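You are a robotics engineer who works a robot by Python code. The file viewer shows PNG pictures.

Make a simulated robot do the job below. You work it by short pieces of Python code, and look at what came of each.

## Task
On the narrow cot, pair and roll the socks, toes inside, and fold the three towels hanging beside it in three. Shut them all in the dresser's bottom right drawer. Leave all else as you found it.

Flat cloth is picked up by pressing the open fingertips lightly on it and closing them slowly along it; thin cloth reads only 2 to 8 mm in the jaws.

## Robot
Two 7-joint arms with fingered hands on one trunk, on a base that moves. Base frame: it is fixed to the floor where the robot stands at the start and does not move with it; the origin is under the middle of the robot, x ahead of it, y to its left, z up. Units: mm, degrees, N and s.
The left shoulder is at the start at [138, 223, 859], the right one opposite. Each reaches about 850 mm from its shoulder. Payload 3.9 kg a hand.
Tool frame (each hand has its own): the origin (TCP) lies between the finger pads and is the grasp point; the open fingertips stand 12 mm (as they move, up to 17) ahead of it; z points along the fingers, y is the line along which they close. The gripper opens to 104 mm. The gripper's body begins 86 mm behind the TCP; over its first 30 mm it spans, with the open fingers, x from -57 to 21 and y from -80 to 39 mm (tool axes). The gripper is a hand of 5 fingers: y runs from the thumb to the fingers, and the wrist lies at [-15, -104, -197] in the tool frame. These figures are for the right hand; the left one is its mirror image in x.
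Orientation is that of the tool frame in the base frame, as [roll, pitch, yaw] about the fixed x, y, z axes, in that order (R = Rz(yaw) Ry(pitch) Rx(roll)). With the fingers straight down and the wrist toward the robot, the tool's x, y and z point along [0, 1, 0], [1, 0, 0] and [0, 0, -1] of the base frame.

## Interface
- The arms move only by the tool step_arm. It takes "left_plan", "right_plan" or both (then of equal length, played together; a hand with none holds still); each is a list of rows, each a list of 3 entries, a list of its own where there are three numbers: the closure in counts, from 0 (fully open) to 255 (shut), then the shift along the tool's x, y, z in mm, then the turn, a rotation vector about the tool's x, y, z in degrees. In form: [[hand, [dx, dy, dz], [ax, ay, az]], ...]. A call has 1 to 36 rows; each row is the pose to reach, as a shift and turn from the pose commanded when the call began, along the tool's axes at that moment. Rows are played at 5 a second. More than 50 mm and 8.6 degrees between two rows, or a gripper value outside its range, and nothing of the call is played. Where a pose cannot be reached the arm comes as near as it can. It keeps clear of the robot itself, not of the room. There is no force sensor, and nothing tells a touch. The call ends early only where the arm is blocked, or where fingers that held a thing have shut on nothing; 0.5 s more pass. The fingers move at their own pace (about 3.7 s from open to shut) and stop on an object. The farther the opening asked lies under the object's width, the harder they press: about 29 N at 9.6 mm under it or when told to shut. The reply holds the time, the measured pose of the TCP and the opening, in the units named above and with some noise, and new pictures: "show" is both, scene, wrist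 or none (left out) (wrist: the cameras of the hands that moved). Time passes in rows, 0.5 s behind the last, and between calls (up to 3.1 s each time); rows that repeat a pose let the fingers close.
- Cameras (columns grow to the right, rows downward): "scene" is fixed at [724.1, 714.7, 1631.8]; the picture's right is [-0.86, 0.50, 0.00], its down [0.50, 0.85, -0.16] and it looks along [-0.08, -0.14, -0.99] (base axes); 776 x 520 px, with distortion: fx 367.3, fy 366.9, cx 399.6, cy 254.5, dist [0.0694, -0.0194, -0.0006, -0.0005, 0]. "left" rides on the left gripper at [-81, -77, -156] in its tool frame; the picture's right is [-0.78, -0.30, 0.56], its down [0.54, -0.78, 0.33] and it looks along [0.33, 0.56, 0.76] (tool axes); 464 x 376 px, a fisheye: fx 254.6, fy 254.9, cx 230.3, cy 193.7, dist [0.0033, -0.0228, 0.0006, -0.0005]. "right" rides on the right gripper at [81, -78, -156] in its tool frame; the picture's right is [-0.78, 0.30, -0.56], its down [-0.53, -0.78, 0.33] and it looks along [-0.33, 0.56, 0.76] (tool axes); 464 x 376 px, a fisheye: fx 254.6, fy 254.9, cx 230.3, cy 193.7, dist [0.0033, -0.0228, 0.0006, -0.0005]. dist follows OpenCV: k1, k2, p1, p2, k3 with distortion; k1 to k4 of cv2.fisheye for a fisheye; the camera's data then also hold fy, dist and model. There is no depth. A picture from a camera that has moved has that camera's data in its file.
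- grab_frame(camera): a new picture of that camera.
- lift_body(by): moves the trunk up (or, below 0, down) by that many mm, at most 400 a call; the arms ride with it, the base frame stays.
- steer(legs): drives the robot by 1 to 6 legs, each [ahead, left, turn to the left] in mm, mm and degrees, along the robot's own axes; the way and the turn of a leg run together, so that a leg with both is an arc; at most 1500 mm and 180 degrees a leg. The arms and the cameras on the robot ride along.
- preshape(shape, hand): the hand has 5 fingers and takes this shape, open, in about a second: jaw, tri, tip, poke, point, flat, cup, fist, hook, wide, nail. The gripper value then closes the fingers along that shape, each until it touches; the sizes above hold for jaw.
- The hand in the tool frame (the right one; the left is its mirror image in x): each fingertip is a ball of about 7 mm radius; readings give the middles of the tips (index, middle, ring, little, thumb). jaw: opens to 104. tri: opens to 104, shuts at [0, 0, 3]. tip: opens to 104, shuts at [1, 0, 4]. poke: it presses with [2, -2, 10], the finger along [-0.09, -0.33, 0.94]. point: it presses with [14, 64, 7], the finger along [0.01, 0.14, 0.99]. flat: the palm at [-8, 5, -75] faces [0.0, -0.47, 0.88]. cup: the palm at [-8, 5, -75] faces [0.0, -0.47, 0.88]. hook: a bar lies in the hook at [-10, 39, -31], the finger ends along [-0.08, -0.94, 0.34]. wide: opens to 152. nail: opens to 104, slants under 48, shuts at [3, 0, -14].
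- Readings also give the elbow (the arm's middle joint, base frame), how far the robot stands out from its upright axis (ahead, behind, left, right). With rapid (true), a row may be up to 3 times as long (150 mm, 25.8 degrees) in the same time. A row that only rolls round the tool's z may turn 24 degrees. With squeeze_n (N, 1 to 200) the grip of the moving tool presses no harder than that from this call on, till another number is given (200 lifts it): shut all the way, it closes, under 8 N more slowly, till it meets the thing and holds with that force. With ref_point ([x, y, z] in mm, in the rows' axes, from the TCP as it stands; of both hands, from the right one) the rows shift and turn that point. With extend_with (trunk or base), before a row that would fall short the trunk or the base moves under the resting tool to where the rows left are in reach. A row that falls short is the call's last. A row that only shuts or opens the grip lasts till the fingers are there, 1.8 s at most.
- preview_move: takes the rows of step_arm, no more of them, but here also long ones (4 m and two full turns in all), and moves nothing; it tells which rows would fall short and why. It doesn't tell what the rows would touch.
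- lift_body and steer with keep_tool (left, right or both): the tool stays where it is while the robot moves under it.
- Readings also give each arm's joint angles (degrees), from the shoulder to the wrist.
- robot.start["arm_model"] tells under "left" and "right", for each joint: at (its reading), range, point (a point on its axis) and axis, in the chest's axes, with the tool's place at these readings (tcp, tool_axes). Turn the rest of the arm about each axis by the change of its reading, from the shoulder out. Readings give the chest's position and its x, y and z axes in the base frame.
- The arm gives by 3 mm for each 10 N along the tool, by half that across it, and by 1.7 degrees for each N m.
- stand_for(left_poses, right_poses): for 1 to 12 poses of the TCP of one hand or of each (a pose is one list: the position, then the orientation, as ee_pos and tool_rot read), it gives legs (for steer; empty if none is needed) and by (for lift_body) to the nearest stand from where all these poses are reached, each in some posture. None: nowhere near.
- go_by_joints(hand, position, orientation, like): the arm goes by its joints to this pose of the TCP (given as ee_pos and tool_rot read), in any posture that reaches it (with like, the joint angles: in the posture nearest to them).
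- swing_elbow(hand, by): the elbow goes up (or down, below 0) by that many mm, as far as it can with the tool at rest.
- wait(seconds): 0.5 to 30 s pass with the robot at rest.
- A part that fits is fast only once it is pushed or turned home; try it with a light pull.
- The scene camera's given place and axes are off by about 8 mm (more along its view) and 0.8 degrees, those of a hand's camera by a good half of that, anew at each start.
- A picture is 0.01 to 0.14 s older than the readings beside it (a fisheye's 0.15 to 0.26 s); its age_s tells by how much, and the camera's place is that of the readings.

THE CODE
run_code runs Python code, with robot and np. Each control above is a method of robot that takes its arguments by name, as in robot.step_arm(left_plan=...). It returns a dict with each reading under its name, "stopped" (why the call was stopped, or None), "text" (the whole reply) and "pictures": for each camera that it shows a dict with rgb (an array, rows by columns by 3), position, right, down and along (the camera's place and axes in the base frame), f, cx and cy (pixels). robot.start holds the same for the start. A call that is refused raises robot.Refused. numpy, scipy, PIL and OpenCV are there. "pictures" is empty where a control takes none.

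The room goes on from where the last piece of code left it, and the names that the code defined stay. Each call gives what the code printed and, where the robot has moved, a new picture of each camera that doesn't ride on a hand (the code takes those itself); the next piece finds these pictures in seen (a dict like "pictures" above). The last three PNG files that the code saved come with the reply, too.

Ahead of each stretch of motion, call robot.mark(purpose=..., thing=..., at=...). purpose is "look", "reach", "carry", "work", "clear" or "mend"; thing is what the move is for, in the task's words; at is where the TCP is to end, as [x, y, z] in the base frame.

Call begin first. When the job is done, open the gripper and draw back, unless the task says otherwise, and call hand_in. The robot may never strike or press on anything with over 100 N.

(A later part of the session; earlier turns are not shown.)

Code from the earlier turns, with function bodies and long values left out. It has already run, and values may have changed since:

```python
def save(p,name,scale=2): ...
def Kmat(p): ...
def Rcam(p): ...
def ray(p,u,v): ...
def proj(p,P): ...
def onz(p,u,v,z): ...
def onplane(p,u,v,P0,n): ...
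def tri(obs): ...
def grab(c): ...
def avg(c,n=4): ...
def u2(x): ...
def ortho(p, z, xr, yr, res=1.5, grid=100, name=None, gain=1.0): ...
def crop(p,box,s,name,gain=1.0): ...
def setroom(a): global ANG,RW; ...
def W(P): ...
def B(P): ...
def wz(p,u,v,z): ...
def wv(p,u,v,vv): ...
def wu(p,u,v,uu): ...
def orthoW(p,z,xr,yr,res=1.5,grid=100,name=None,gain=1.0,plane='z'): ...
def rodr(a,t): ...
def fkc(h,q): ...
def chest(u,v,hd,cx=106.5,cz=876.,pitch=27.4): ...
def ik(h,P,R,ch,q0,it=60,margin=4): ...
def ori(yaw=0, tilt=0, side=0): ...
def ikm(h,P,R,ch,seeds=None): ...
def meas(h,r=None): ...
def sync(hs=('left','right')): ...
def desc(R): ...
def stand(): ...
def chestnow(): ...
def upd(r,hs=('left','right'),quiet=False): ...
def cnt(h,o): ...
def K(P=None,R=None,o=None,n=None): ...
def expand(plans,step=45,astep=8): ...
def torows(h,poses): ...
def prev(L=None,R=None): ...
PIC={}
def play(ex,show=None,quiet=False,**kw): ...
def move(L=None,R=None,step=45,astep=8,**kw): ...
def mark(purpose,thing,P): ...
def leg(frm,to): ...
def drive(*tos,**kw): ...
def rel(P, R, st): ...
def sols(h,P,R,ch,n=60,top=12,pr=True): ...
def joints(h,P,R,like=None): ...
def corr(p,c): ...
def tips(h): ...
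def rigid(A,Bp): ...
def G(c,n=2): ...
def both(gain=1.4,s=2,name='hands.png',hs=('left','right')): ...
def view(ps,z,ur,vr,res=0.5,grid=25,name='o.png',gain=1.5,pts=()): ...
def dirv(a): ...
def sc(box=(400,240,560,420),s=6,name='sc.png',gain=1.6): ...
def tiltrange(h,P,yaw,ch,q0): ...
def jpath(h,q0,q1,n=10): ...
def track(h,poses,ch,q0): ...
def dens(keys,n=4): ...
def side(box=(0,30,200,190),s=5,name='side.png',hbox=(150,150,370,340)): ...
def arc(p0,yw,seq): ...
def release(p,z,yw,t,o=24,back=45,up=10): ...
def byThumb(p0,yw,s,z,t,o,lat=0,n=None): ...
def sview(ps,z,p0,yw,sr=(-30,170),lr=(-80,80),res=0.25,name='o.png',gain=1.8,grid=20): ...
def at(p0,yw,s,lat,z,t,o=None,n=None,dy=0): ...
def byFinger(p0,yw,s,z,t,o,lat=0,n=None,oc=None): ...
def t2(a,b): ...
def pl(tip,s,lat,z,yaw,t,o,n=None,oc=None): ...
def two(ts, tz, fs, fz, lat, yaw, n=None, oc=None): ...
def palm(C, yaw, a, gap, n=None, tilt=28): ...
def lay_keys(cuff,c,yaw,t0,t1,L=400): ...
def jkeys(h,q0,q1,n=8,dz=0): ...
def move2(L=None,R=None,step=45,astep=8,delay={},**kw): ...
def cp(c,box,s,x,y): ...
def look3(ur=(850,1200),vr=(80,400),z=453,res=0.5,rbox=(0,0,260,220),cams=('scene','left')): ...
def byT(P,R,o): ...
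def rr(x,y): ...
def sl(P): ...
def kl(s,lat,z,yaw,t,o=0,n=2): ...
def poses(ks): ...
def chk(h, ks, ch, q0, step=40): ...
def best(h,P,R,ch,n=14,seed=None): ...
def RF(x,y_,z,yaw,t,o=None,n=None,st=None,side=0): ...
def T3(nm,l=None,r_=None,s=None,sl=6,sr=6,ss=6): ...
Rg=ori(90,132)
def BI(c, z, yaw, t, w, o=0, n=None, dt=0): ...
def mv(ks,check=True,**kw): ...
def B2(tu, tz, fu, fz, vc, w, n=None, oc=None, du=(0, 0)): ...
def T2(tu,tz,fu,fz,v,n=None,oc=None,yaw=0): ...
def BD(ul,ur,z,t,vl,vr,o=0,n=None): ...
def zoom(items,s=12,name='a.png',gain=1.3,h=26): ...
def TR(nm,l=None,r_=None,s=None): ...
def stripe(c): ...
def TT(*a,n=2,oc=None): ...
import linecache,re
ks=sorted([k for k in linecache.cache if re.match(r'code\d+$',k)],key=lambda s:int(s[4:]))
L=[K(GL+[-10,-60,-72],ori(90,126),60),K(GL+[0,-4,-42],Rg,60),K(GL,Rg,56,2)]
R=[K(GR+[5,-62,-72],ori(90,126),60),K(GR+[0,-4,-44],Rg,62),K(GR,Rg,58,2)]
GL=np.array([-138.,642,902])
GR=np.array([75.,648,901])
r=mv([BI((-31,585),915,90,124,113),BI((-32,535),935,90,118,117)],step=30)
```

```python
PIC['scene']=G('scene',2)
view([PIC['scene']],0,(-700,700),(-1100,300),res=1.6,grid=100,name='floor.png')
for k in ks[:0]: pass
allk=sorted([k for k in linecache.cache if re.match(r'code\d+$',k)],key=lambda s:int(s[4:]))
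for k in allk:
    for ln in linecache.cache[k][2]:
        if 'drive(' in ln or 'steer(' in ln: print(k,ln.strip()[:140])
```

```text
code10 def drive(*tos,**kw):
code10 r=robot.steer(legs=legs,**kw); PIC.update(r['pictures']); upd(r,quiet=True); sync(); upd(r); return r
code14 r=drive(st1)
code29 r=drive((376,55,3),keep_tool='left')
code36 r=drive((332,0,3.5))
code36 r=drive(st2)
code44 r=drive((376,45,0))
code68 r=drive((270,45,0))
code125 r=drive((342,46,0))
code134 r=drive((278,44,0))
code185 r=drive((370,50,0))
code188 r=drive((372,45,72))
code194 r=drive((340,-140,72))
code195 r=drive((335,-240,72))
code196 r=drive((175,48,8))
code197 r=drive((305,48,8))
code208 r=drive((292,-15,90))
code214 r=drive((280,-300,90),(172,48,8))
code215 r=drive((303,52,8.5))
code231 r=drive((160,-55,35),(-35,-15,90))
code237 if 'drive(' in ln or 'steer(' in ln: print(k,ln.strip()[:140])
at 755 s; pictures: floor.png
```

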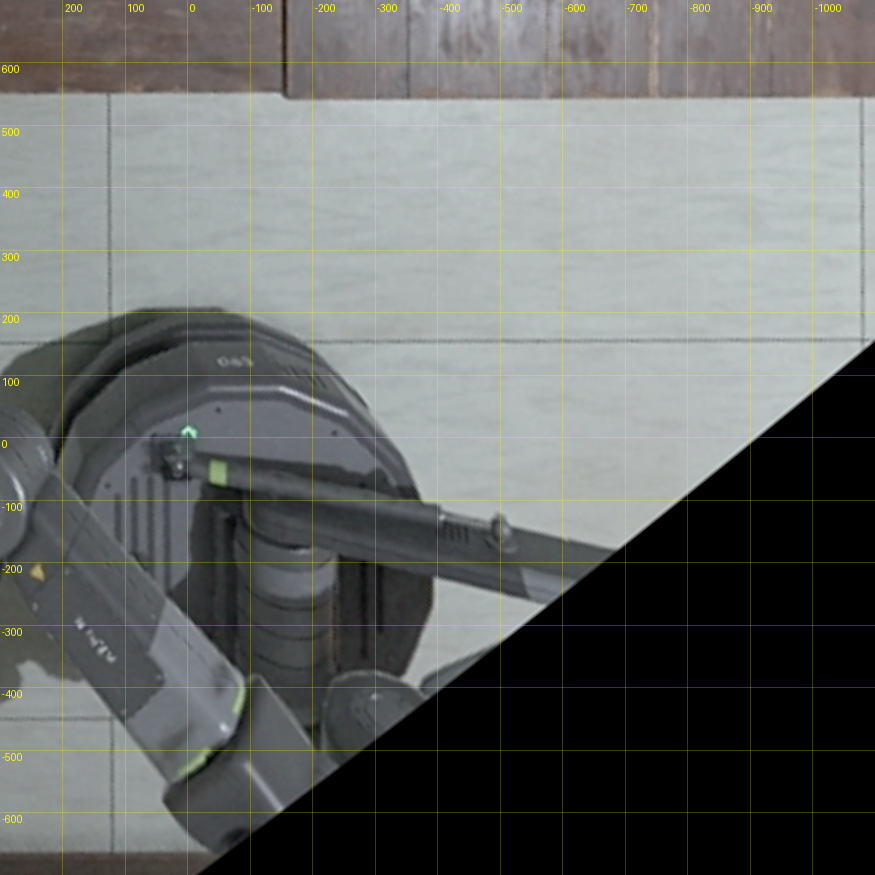

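```python
r=drive((45,-298,90),(172,48,8))
r=mv([BI((615,160),925,2,124,116),BI((605,190),840,0,122,116)],step=30)
sc((330,120,540,330),4); both()
```

```text
t=760.3 stand=[173.6  36.4   8.3] chestz=874.7
 left: P=[704.2 223.5 935.6] err=[0. 0. 0.] yaw7 z[0.88, 0.11, 0.47] open=2.0 elbow=[441. 473. 650.] q=[67, 35, -56, 127, -97, -63, 96]
 right: P=[733.9  -7.5 935.7] err=[0. 0. 0.] yaw8 z[0.87, 0.12, 0.47] open=0.0 elbow=[ 593. -342.  741.] q=[89, 43, -81, 128, -88, -84, 95]
t=764.3 stand=[173.5  36.4   8.3] chestz=874.7
 left: P=[605.7 306.  839.8] err=[ 0.7 -0.  -0.2] yaw0 z[0.85, -0.0, 0.53] open=1.9 elbow=[311. 560. 695.] q=[48, 60, -60, 131, -118, -84, 124]
 right: P=[606.1  73.5 838.8] err=[ 1.1 -0.5 -1.2] yaw0 z[0.85, 0.0, 0.53] open=0.0 elbow=[ 580. -234.  641.] q=[74, 21, -96, 122, -116, -93, 71]
at 766 s; pictures: scene, sc.png, hands.png
```

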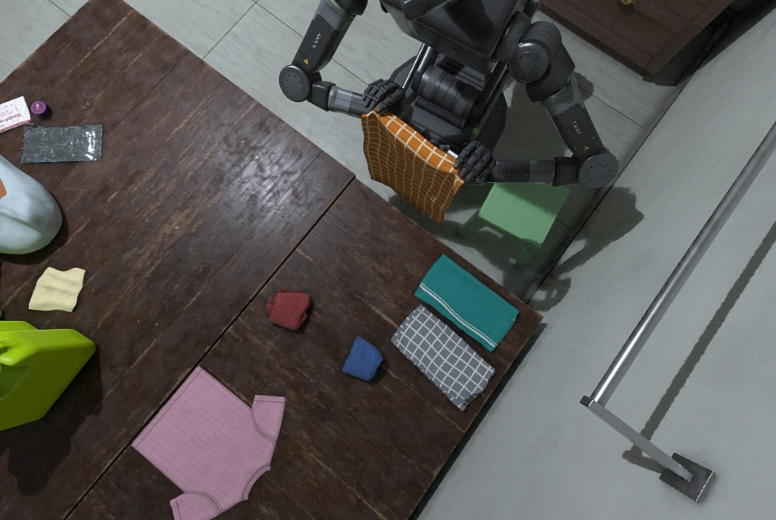

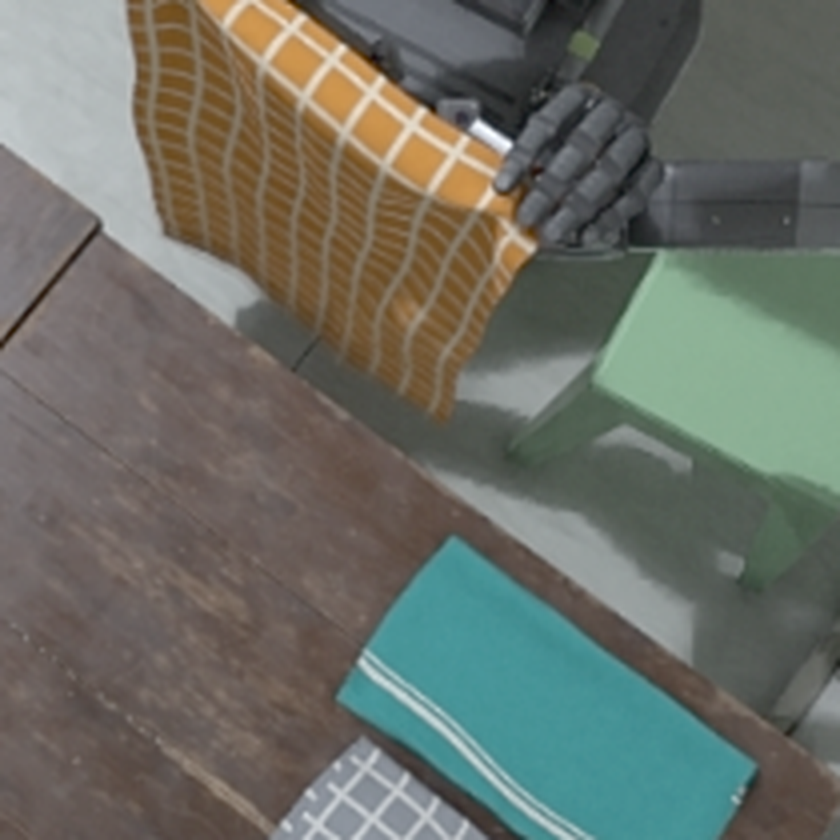

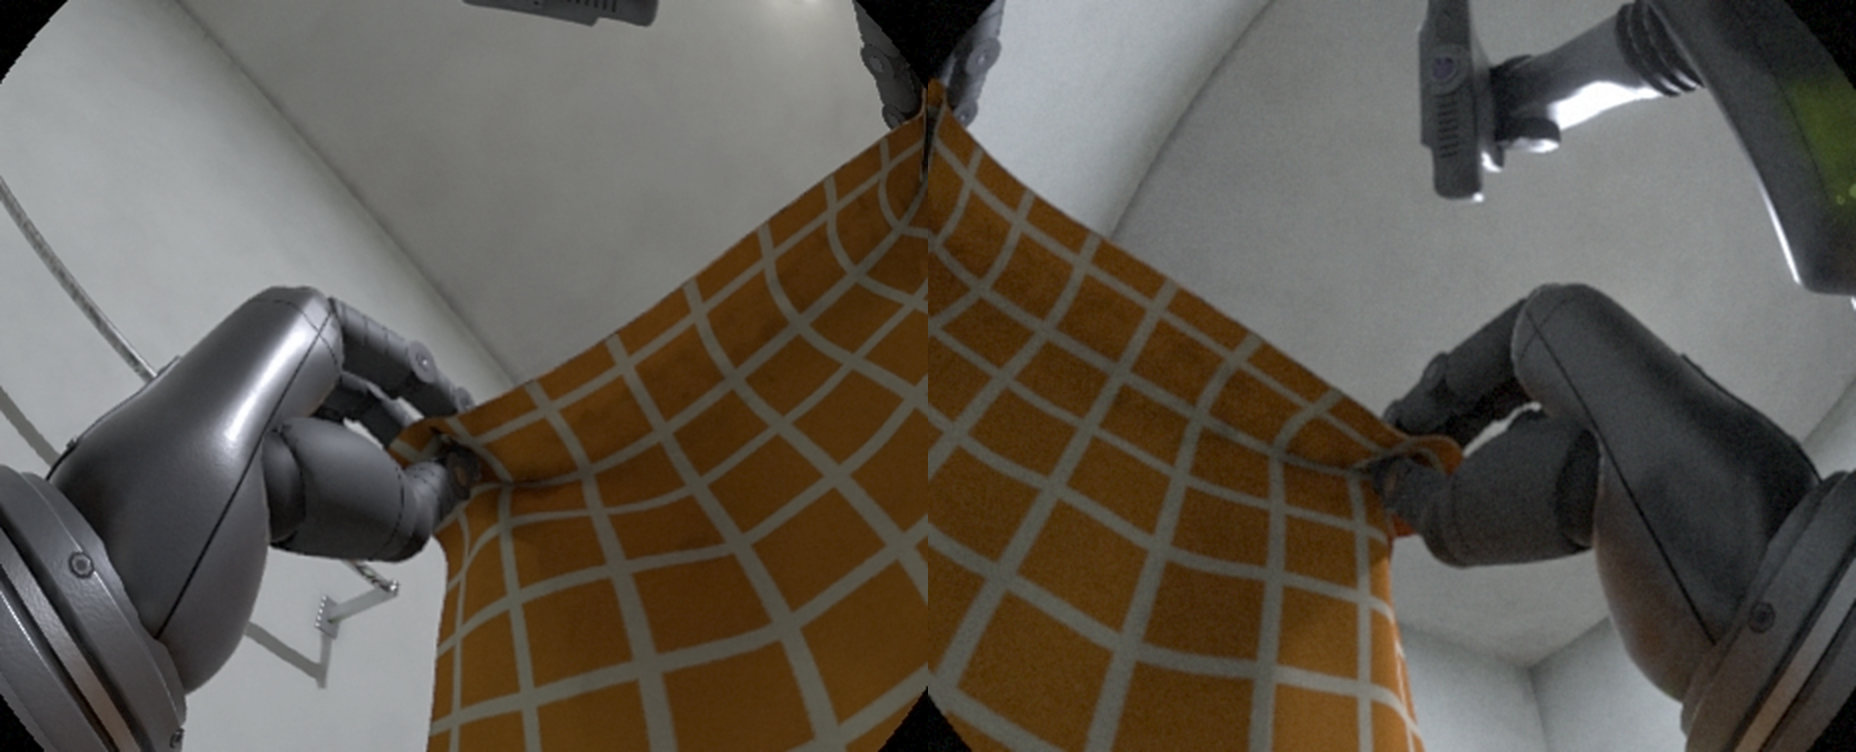

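```python
mark('work','orange towel',(1030,72,548))
r=mv([BI((660,190),770,0,112,117),BI((735,186),720,0,95,118)],step=35)
r=drive((303,48,8.4))
r=mv([BI((930,190),640,0,72,118),BI((1000,190),555,0,55,118),BI((1026,190),548,0,53,118)],step=28)
PIC['scene']=G('scene',6)
view([PIC['scene']],453,(600,1100),(-20,420),res=0.5,grid=50,gain=1.6); crop(PIC['scene'],(340,165,450,260),9,'a.png',1.4); both()
```

```text
t=767.2 stand=[173.5  36.4   8.3] chestz=874.6
 left: P=[735.6 303.2 719.6] err=[ 0.6 -0.8 -0.4] yaw-0 z[1.0, -0.0, 0.09] open=1.9 elbow=[341. 532. 660.] q=[51, 51, -62, 115, -98, -68, 127]
 right: P=[736.2  67.8 718.6] err=[ 1.2 -0.2 -1.4] yaw-0 z[1.0, -0.0, 0.09] open=0.0 elbow=[ 550. -250.  618.] q=[66, 24, -86, 110, -92, -93, 88]
t=769.3 stand=[304.3  45.9   8.1] chestz=874.5
 left: P=[865.5 315.3 719.2] err=[0. 0. 0.] yaw0 z[1.0, 0.0, 0.09] open=1.9 elbow=[471. 543. 661.] q=[51, 51, -61, 115, -98, -68, 127]
 right: P=[866.4  79.5 718.7] err=[0. 0. 0.] yaw0 z[1.0, 0.0, 0.09] open=0.0 elbow=[ 681. -240.  618.] q=[66, 24, -86, 110, -92, -93, 88]
t=772.9 stand=[304.4  45.9   8.1] chestz=874.7
 left: P=[1026.1  308.1  548.1] err=[0.1 0.1 0.1] yaw-0 z[0.8, -0.0, -0.6] open=1.9 elbow=[557. 490. 646.] q=[65, 36, -63, 89, -52, -38, 105]
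 right: P=[1025.6   72.3  548.5] err=[-0.4  0.3  0.5] yaw-0 z[0.8, -0.0, -0.6] open=0.0 elbow=[ 694. -223.  625.] q=[68, 21, -73, 89, -47, -72, 95]
at 773 s; pictures: scene, o.png, a.png, hands.png
```

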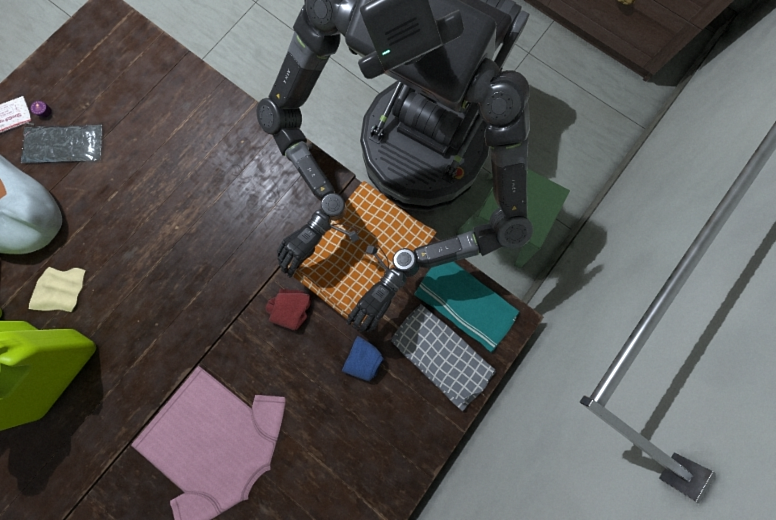

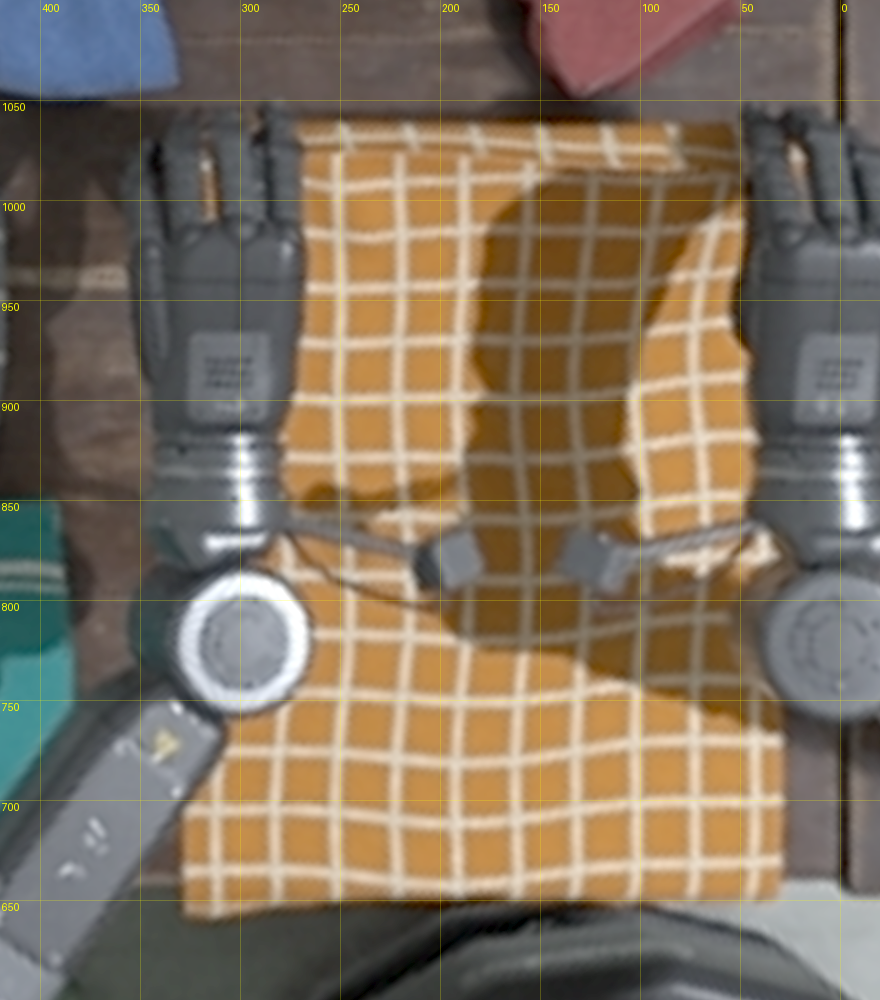

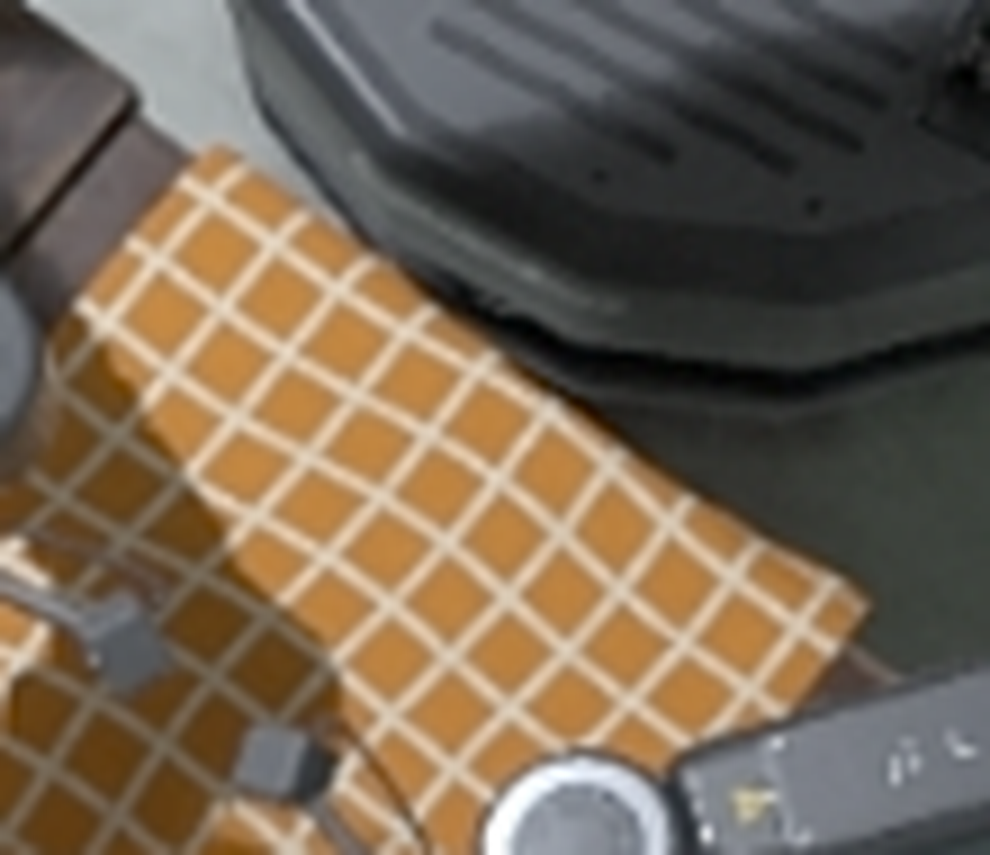

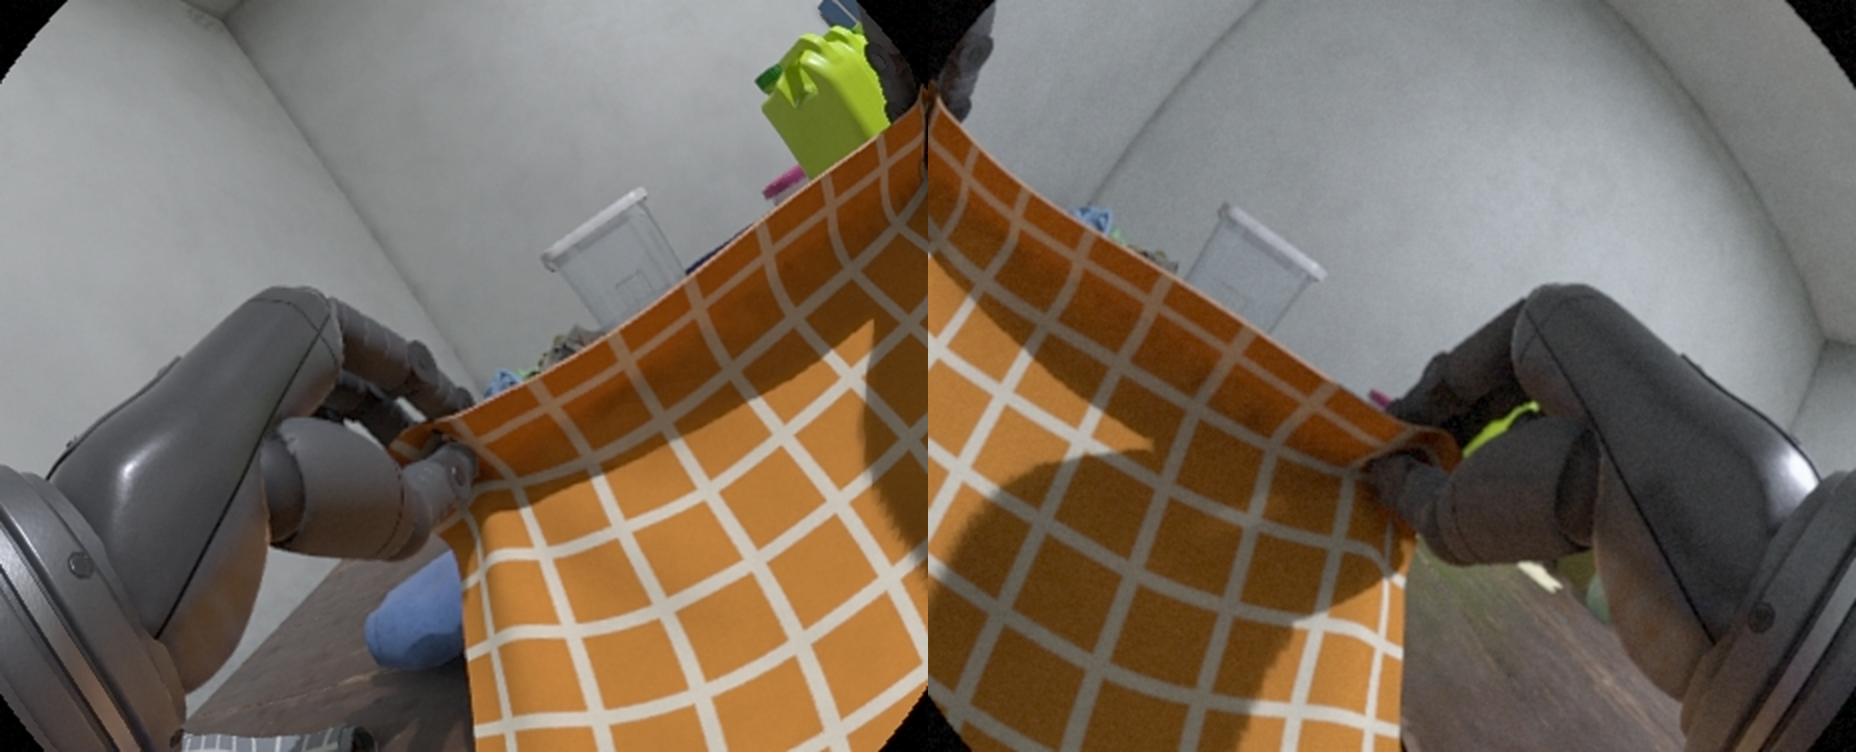

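```python
ks=[BI((1037,190),547,0,53,118,n=2),BI((1008,189),558,0,54,118),BI((963,187),560,0,54,118),BI((915,185),545,0,55,118),BI((871,184),510,0,55,118),BI((845,183),483,0,55,118),BI((838,183),474,0,55,118,n=1)]
r=mv(ks,step=25)
PIC['scene']=G('scene',4)
view([PIC['scene']],458,(600,1050),(-20,420),res=0.5,grid=50,gain=1.6); both()
```

```text
t=776.6 stand=[304.4  45.9   8.1] chestz=874.8
 left: P=[837.7 301.2 473.8] err=[-0.3  0.2 -0.2] yaw-0 z[0.82, -0.0, -0.57] open=2.0 elbow=[438. 525. 633.] q=[41, 48, -68, 106, -77, -56, 119]
 right: P=[837.9  65.3 474. ] err=[-0.1  0.3  0. ] yaw0 z[0.82, -0.0, -0.58] open=0.0 elbow=[ 605. -245.  571.] q=[50, 23, -86, 101, -68, -90, 99]
at 777 s; pictures: scene, o.png, hands.png
```

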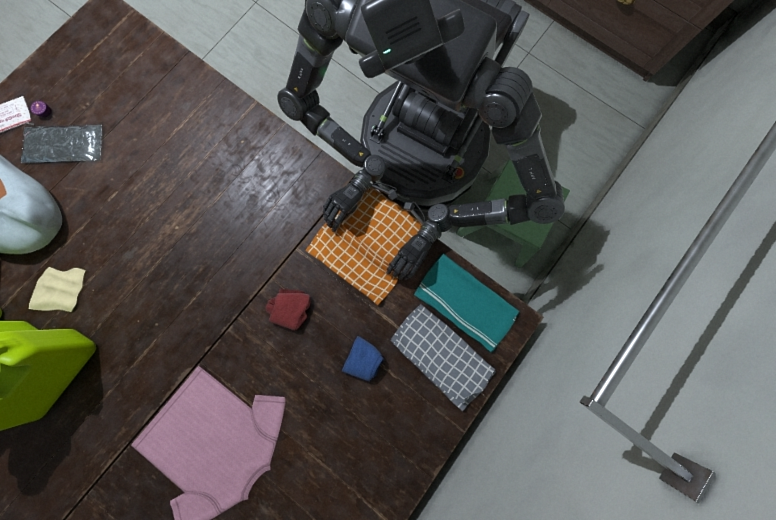

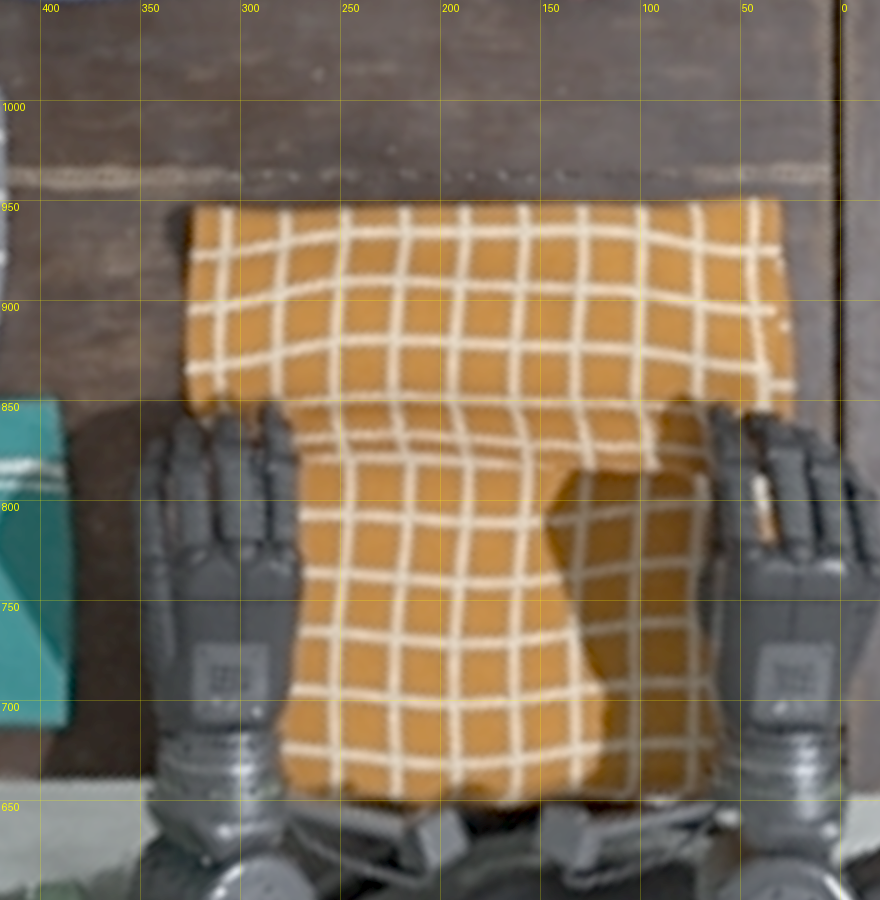

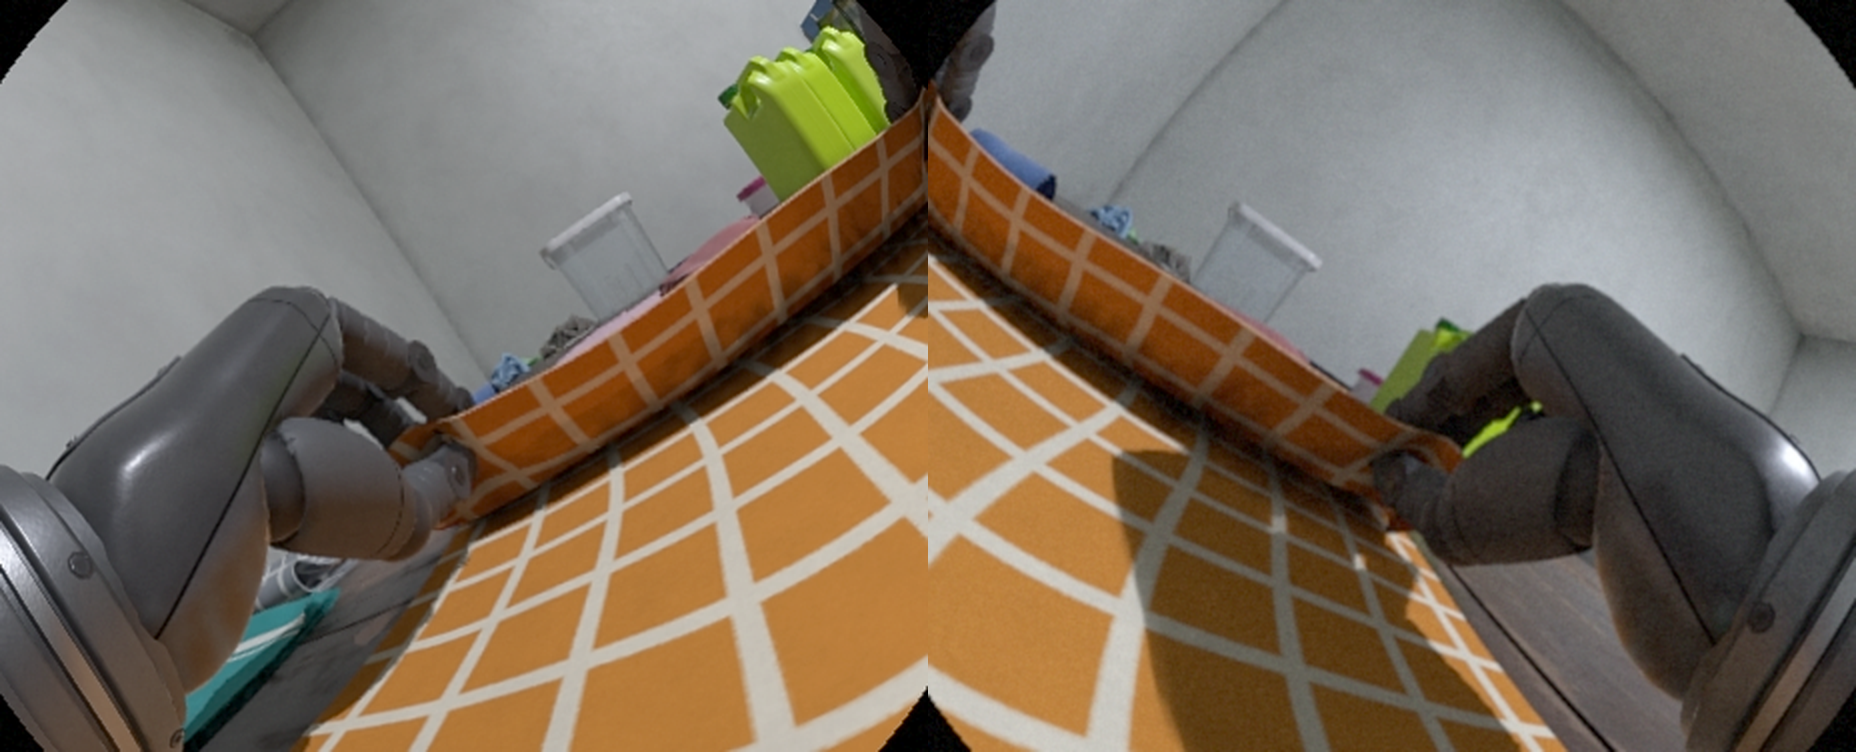

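```python
vc=183
ks=[B2(822,466,847,478,vc,118,n=2),B2(801,467,850,472,vc,118,n=3),B2(782,469,850,466,vc,118,n=3)]
ks2=[B2(765,482,828,498,vc-1,120,n=2),B2(670,485,722,520,vc-4,122),B2(622,436,664,486,177,123)]
r=mv(ks)
mark('reach','orange towel free hem',(655,54,452))
r=mv(ks2,step=35)
for c in ('left','right','scene'): PIC[c]=G(c,5)
view([PIC['scene']],456,(600,1000),(-20,420),res=0.5,grid=50,gain=1.6); both()
```

```text
t=779.2 stand=[304.4  45.9   8.1] chestz=874.7
 left: P=[816.  301.4 470.7] err=[-0.1  0.4 -0.3] yaw-0 z[-0.03, 0.0, -1.0] open=52.9 elbow=[527. 552. 704.] q=[71, 52, -71, 118, 26, -67, 62]
 right: P=[816.2  65.9 471.7] err=[0.1 0.9 0.7] yaw0 z[-0.03, 0.0, -1.0] open=52.9 elbow=[ 643. -233.  588.] q=[56, 21, -60, 116, 2, -99, 69]
t=781.3 stand=[304.4  45.9   8.1] chestz=874.6
 left: P=[639.8 301.  462.6] err=[-0.5  1.  -0.6] yaw0 z[0.78, 0.0, -0.63] open=50.8 elbow=[362. 558. 678.] q=[24, 60, -83, 120, -92, -78, 121]
 right: P=[640.1  54.1 463.3] err=[-0.2  0.1  0.1] yaw-0 z[0.78, 0.0, -0.63] open=50.7 elbow=[ 461. -259.  546.] q=[23, 22, -89, 108, -92, -98, 94]
at 781 s; pictures: scene, o.png, hands.png
```

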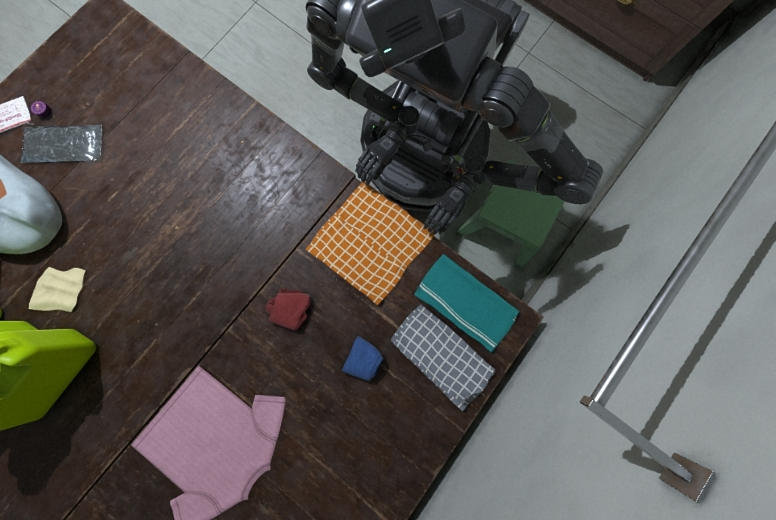

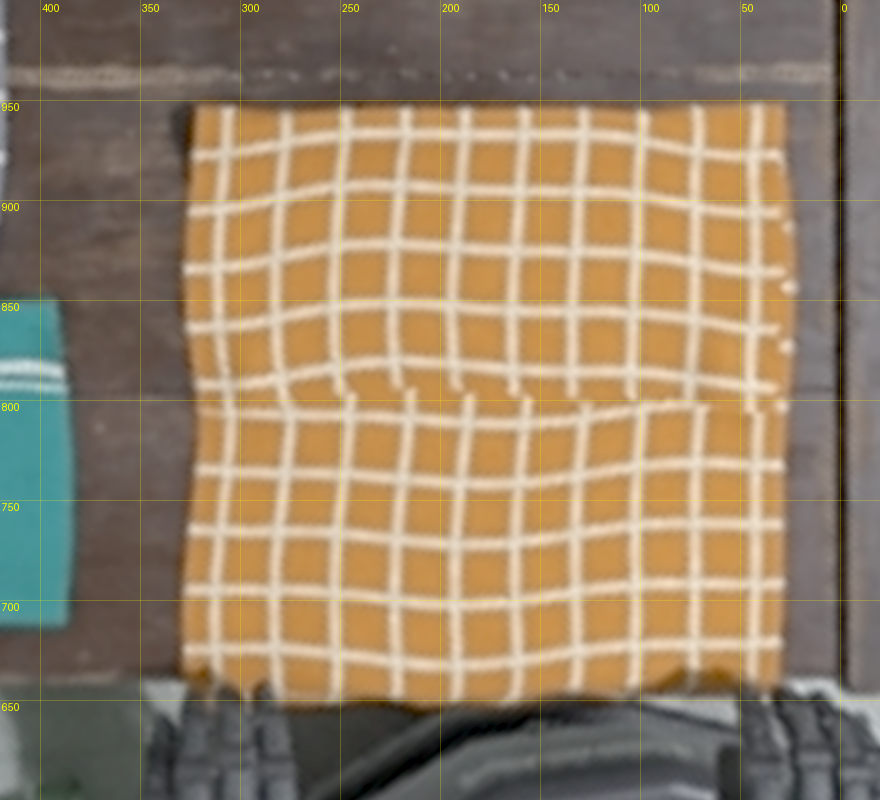

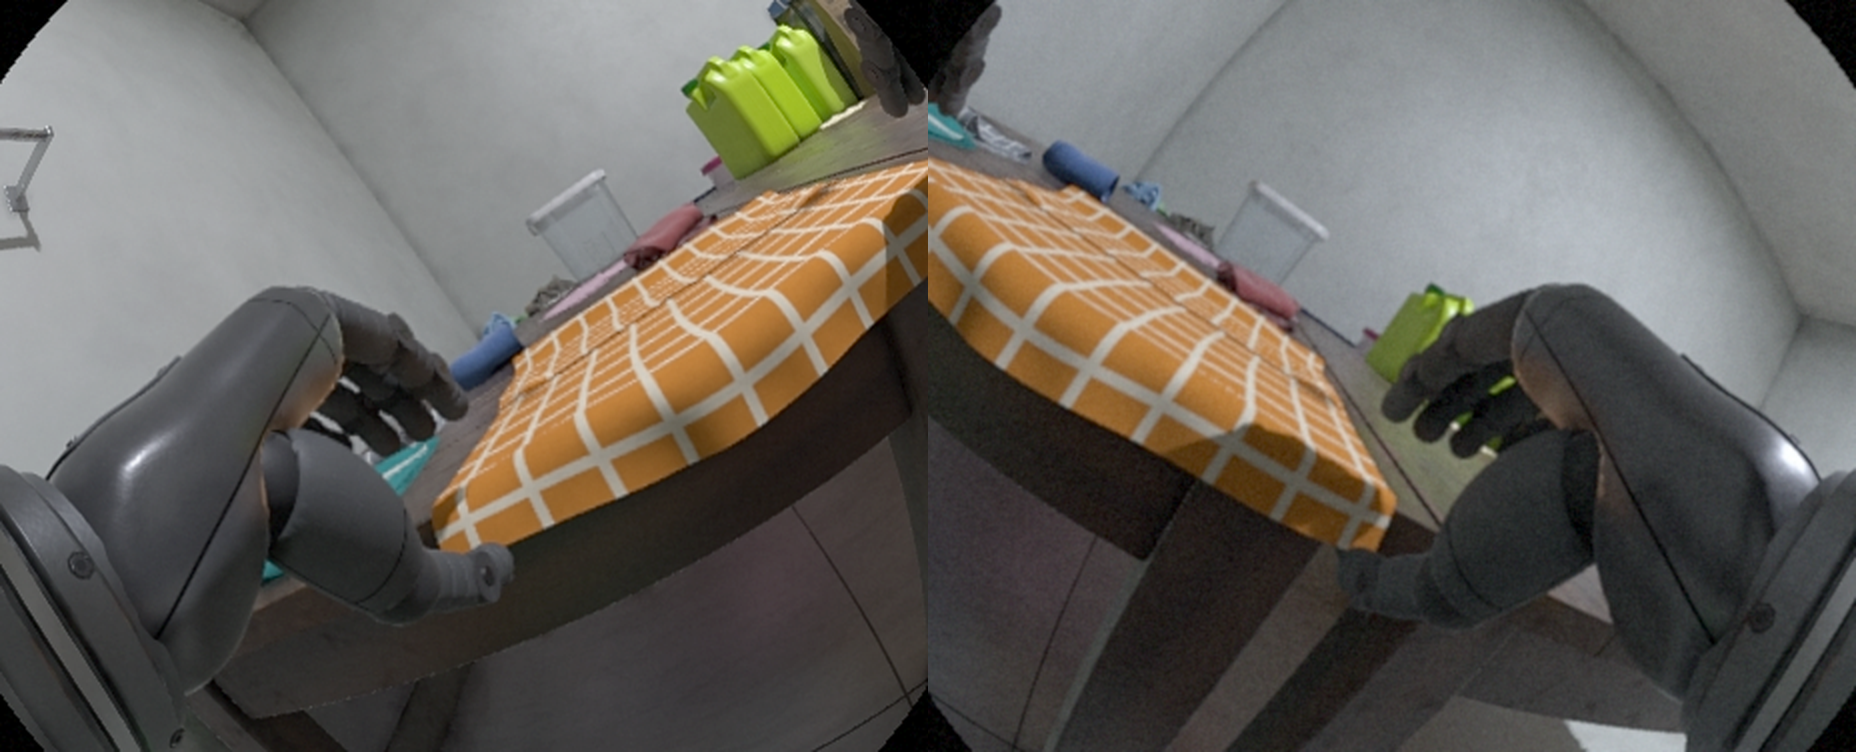

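```python
vl,vr=303,54
r=mv([TT(628,416,670,478),TT(648,412,686,470),TT(648,420,680,468),TT(642,430,668,468),TT(638,441,660,468)])
both()
```

```text
t=783.8 stand=[304.4  45.9   8.1] chestz=874.6
 left: P=[646.  303.9 456.3] err=[-0.2  0.9 -0.3] yaw0 z[0.79, 0.0, -0.61] open=20.4 elbow=[363. 554. 673.] q=[24, 59, -82, 117, -93, -78, 123]
 right: P=[646.2  54.3 456.7] err=[-0.   0.3  0.1] yaw0 z[0.79, 0.0, -0.61] open=21.3 elbow=[ 463. -259.  546.] q=[23, 22, -88, 106, -93, -96, 96]
at 784 s; pictures: scene, hands.png
```

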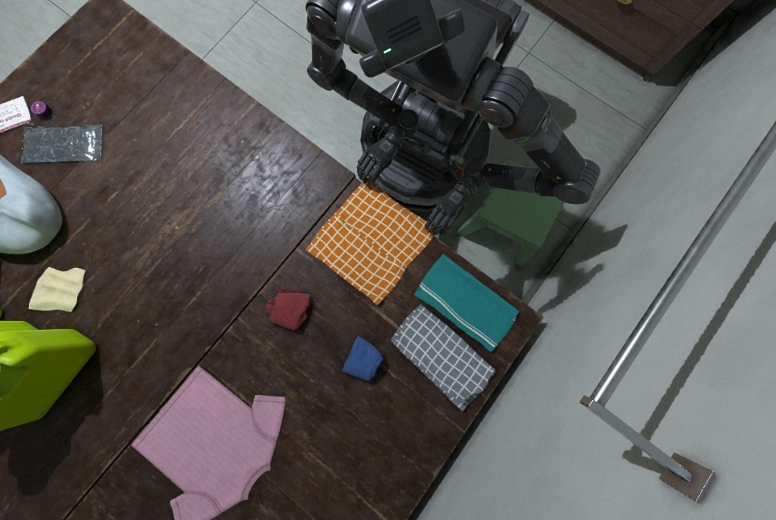

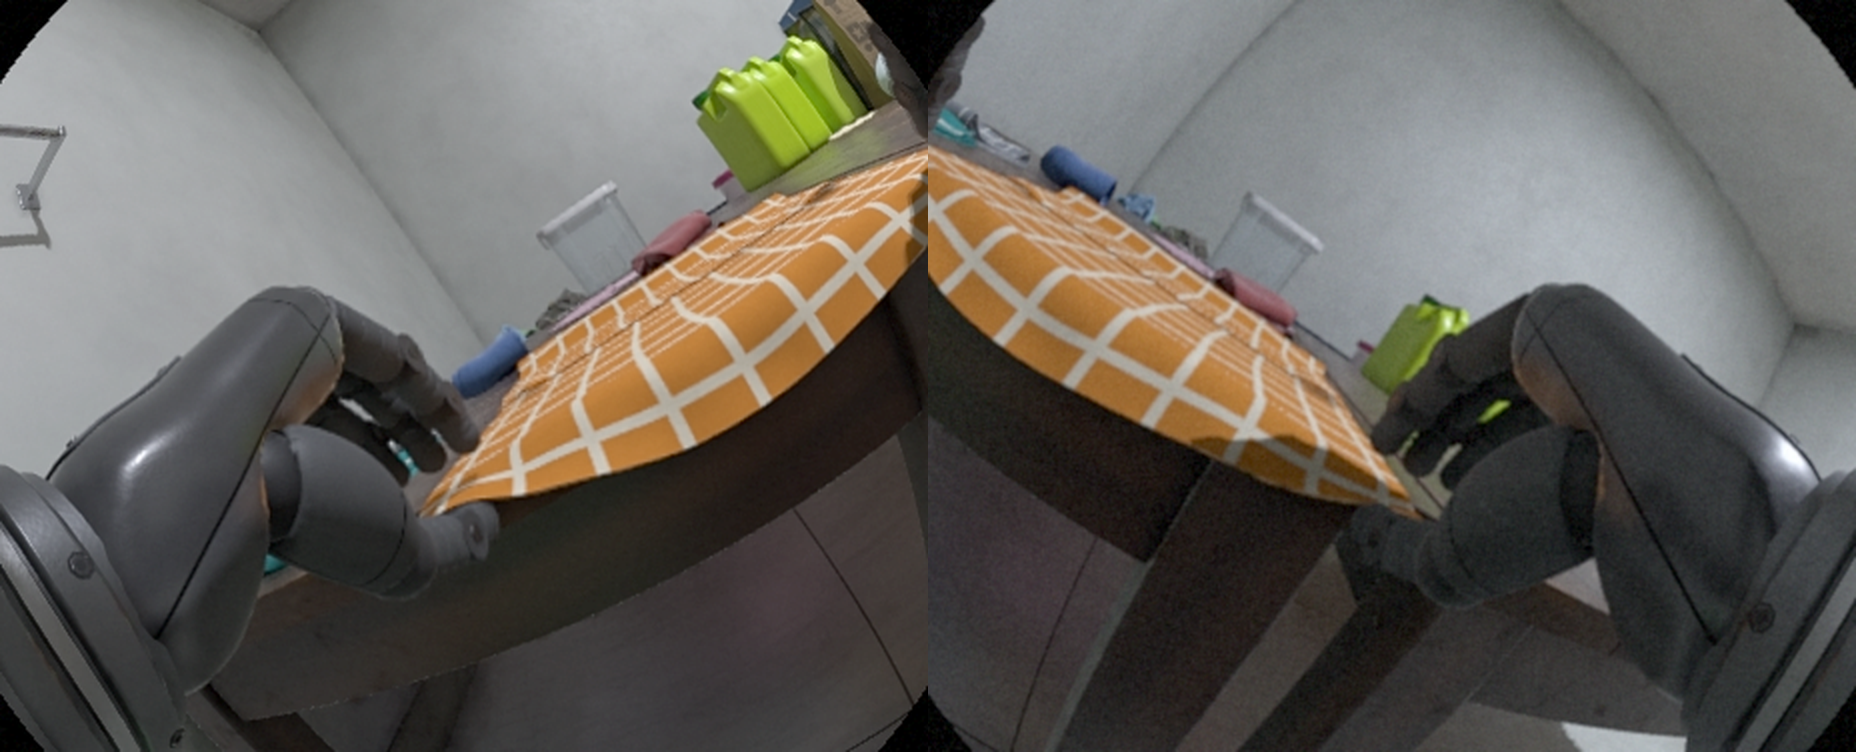

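```python
r=mv([TT(648,443,665,464),TT(650,445,662,461,oc=0),TT(651,447,660,459,n=3,oc=0),(K(n=2),K(n=2))],check=False)
vc=(vl+vr)/2
mark('work','orange towel',(925,54,476))
r=mv([BI((660,vc),480,0,55,124),BI((690,vc),530,0,54,124),BD(730,729,552,47,vl,vr)],step=30)
both()
```

```text
t=786.6 stand=[304.4  45.9   8.1] chestz=874.7
 left: P=[651.7 303.  456.2] err=[-0.9 -0.   1.3] yaw0 z[0.84, 0.0, -0.54] open=0.0 elbow=[365. 548. 663.] q=[24, 57, -82, 113, -97, -80, 126]
 right: P=[651.9  54.3 456.1] err=[-0.6  0.3  1.2] yaw0 z[0.84, 0.0, -0.54] open=0.0 elbow=[ 466. -255.  544.] q=[24, 21, -88, 102, -96, -97, 99]
t=788.8 stand=[304.4  45.9   8.1] chestz=874.7
 left: P=[729.  303.2 550.9] err=[-1.   0.2 -1.1] yaw0 z[0.73, -0.0, -0.68] open=0.0 elbow=[396. 579. 708.] q=[36, 66, -73, 137, -66, -67, 104]
 right: P=[728.8  55.  552.6] err=[-0.2  1.   0.6] yaw0 z[0.73, 0.01, -0.68] open=0.0 elbow=[ 509. -258.  548.] q=[31, 23, -79, 128, -76, -91, 74]
at 790 s; pictures: scene, hands.png
```

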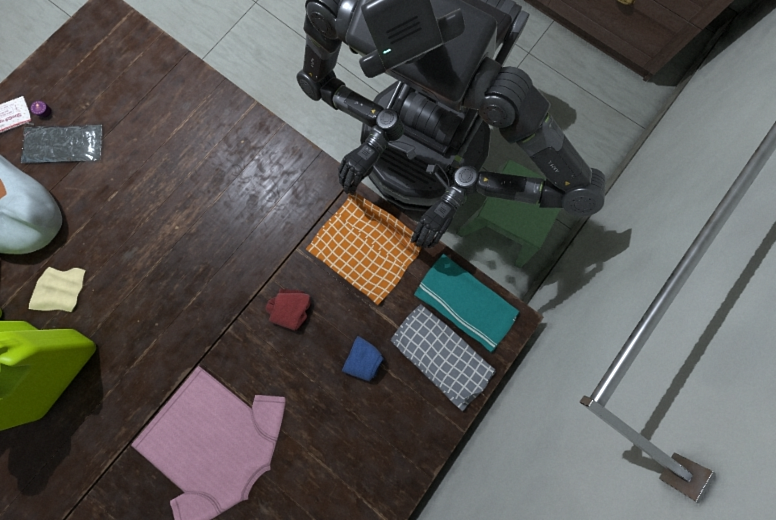

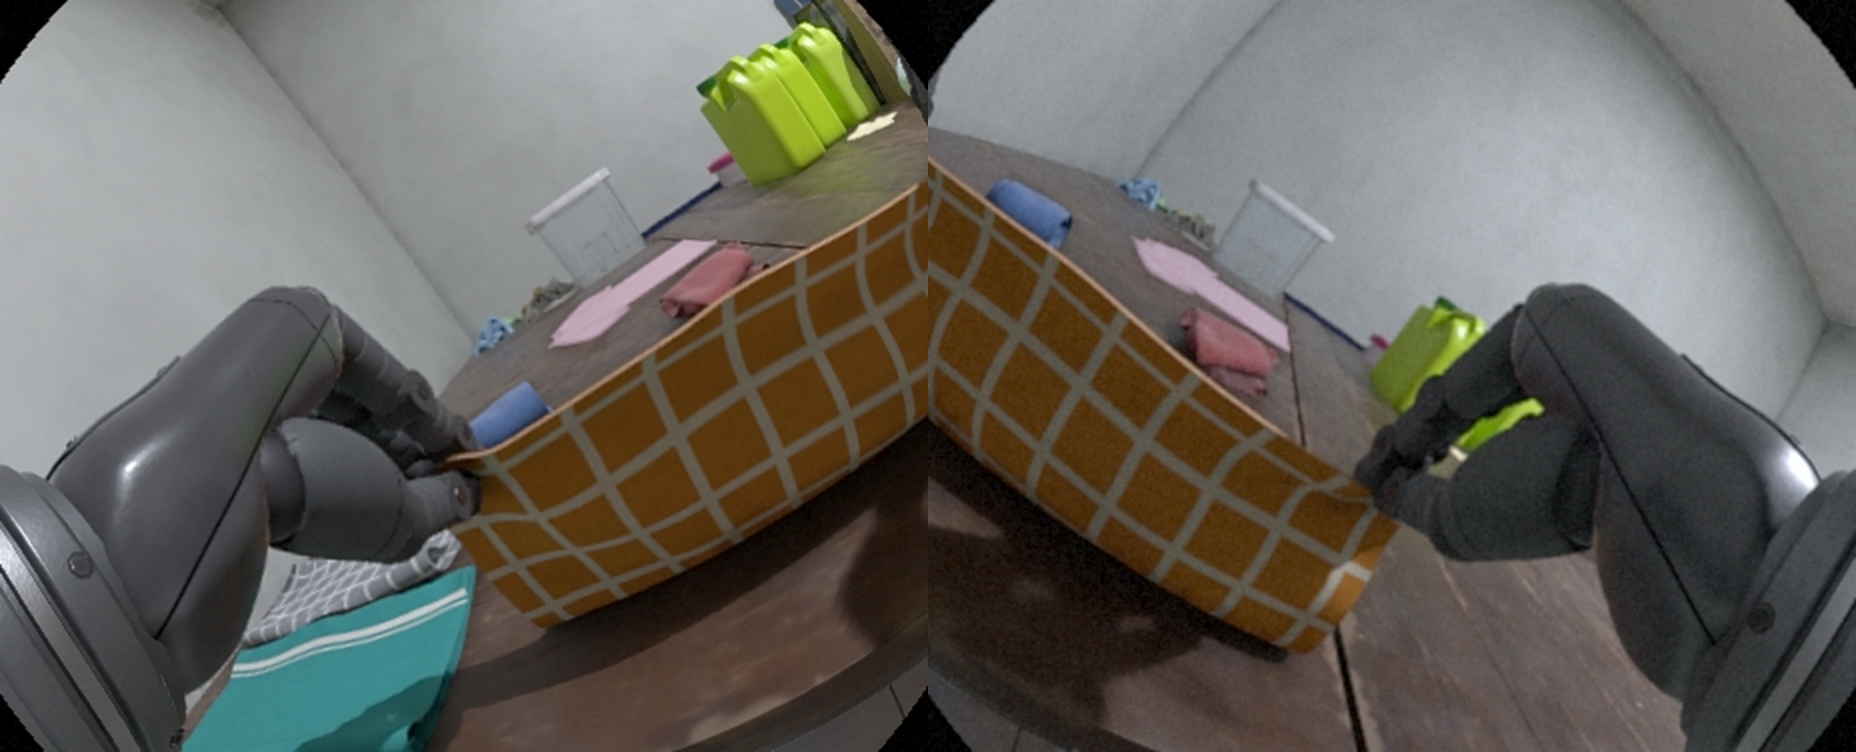

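```python
r=mv([BD(783,783,570,30,vl,vr),BD(838,838,560,6,vl,vr),BD(887,888,523,-19,vl,vr),BD(919,920,489,-36,vl,vr),BD(927,928,476,-40,vl,vr)],step=30)
both(); PIC['scene']=G('scene',4)
view([PIC['scene']],460,(700,1050),(-20,400),res=0.5,grid=25)
```

```text
t=793.3 stand=[304.4  45.9   8.1] chestz=874.5
 left: P=[927.2 300.1 476.9] err=[ 0.2 -2.9  0.9] yaw-0 z[-0.64, -0.0, -0.77] open=0.0 elbow=[685. 415. 733.] q=[93, 19, -69, 53, 66, -88, 22]
 right: P=[928.5  56.1 477.6] err=[0.5 2.1 1.6] yaw0 z[-0.64, -0.0, -0.77] open=0.0 elbow=[ 740. -152.  667.] q=[79, 9, -45, 63, 41, -101, 42]
at 793 s; pictures: scene, hands.png, o.png
```

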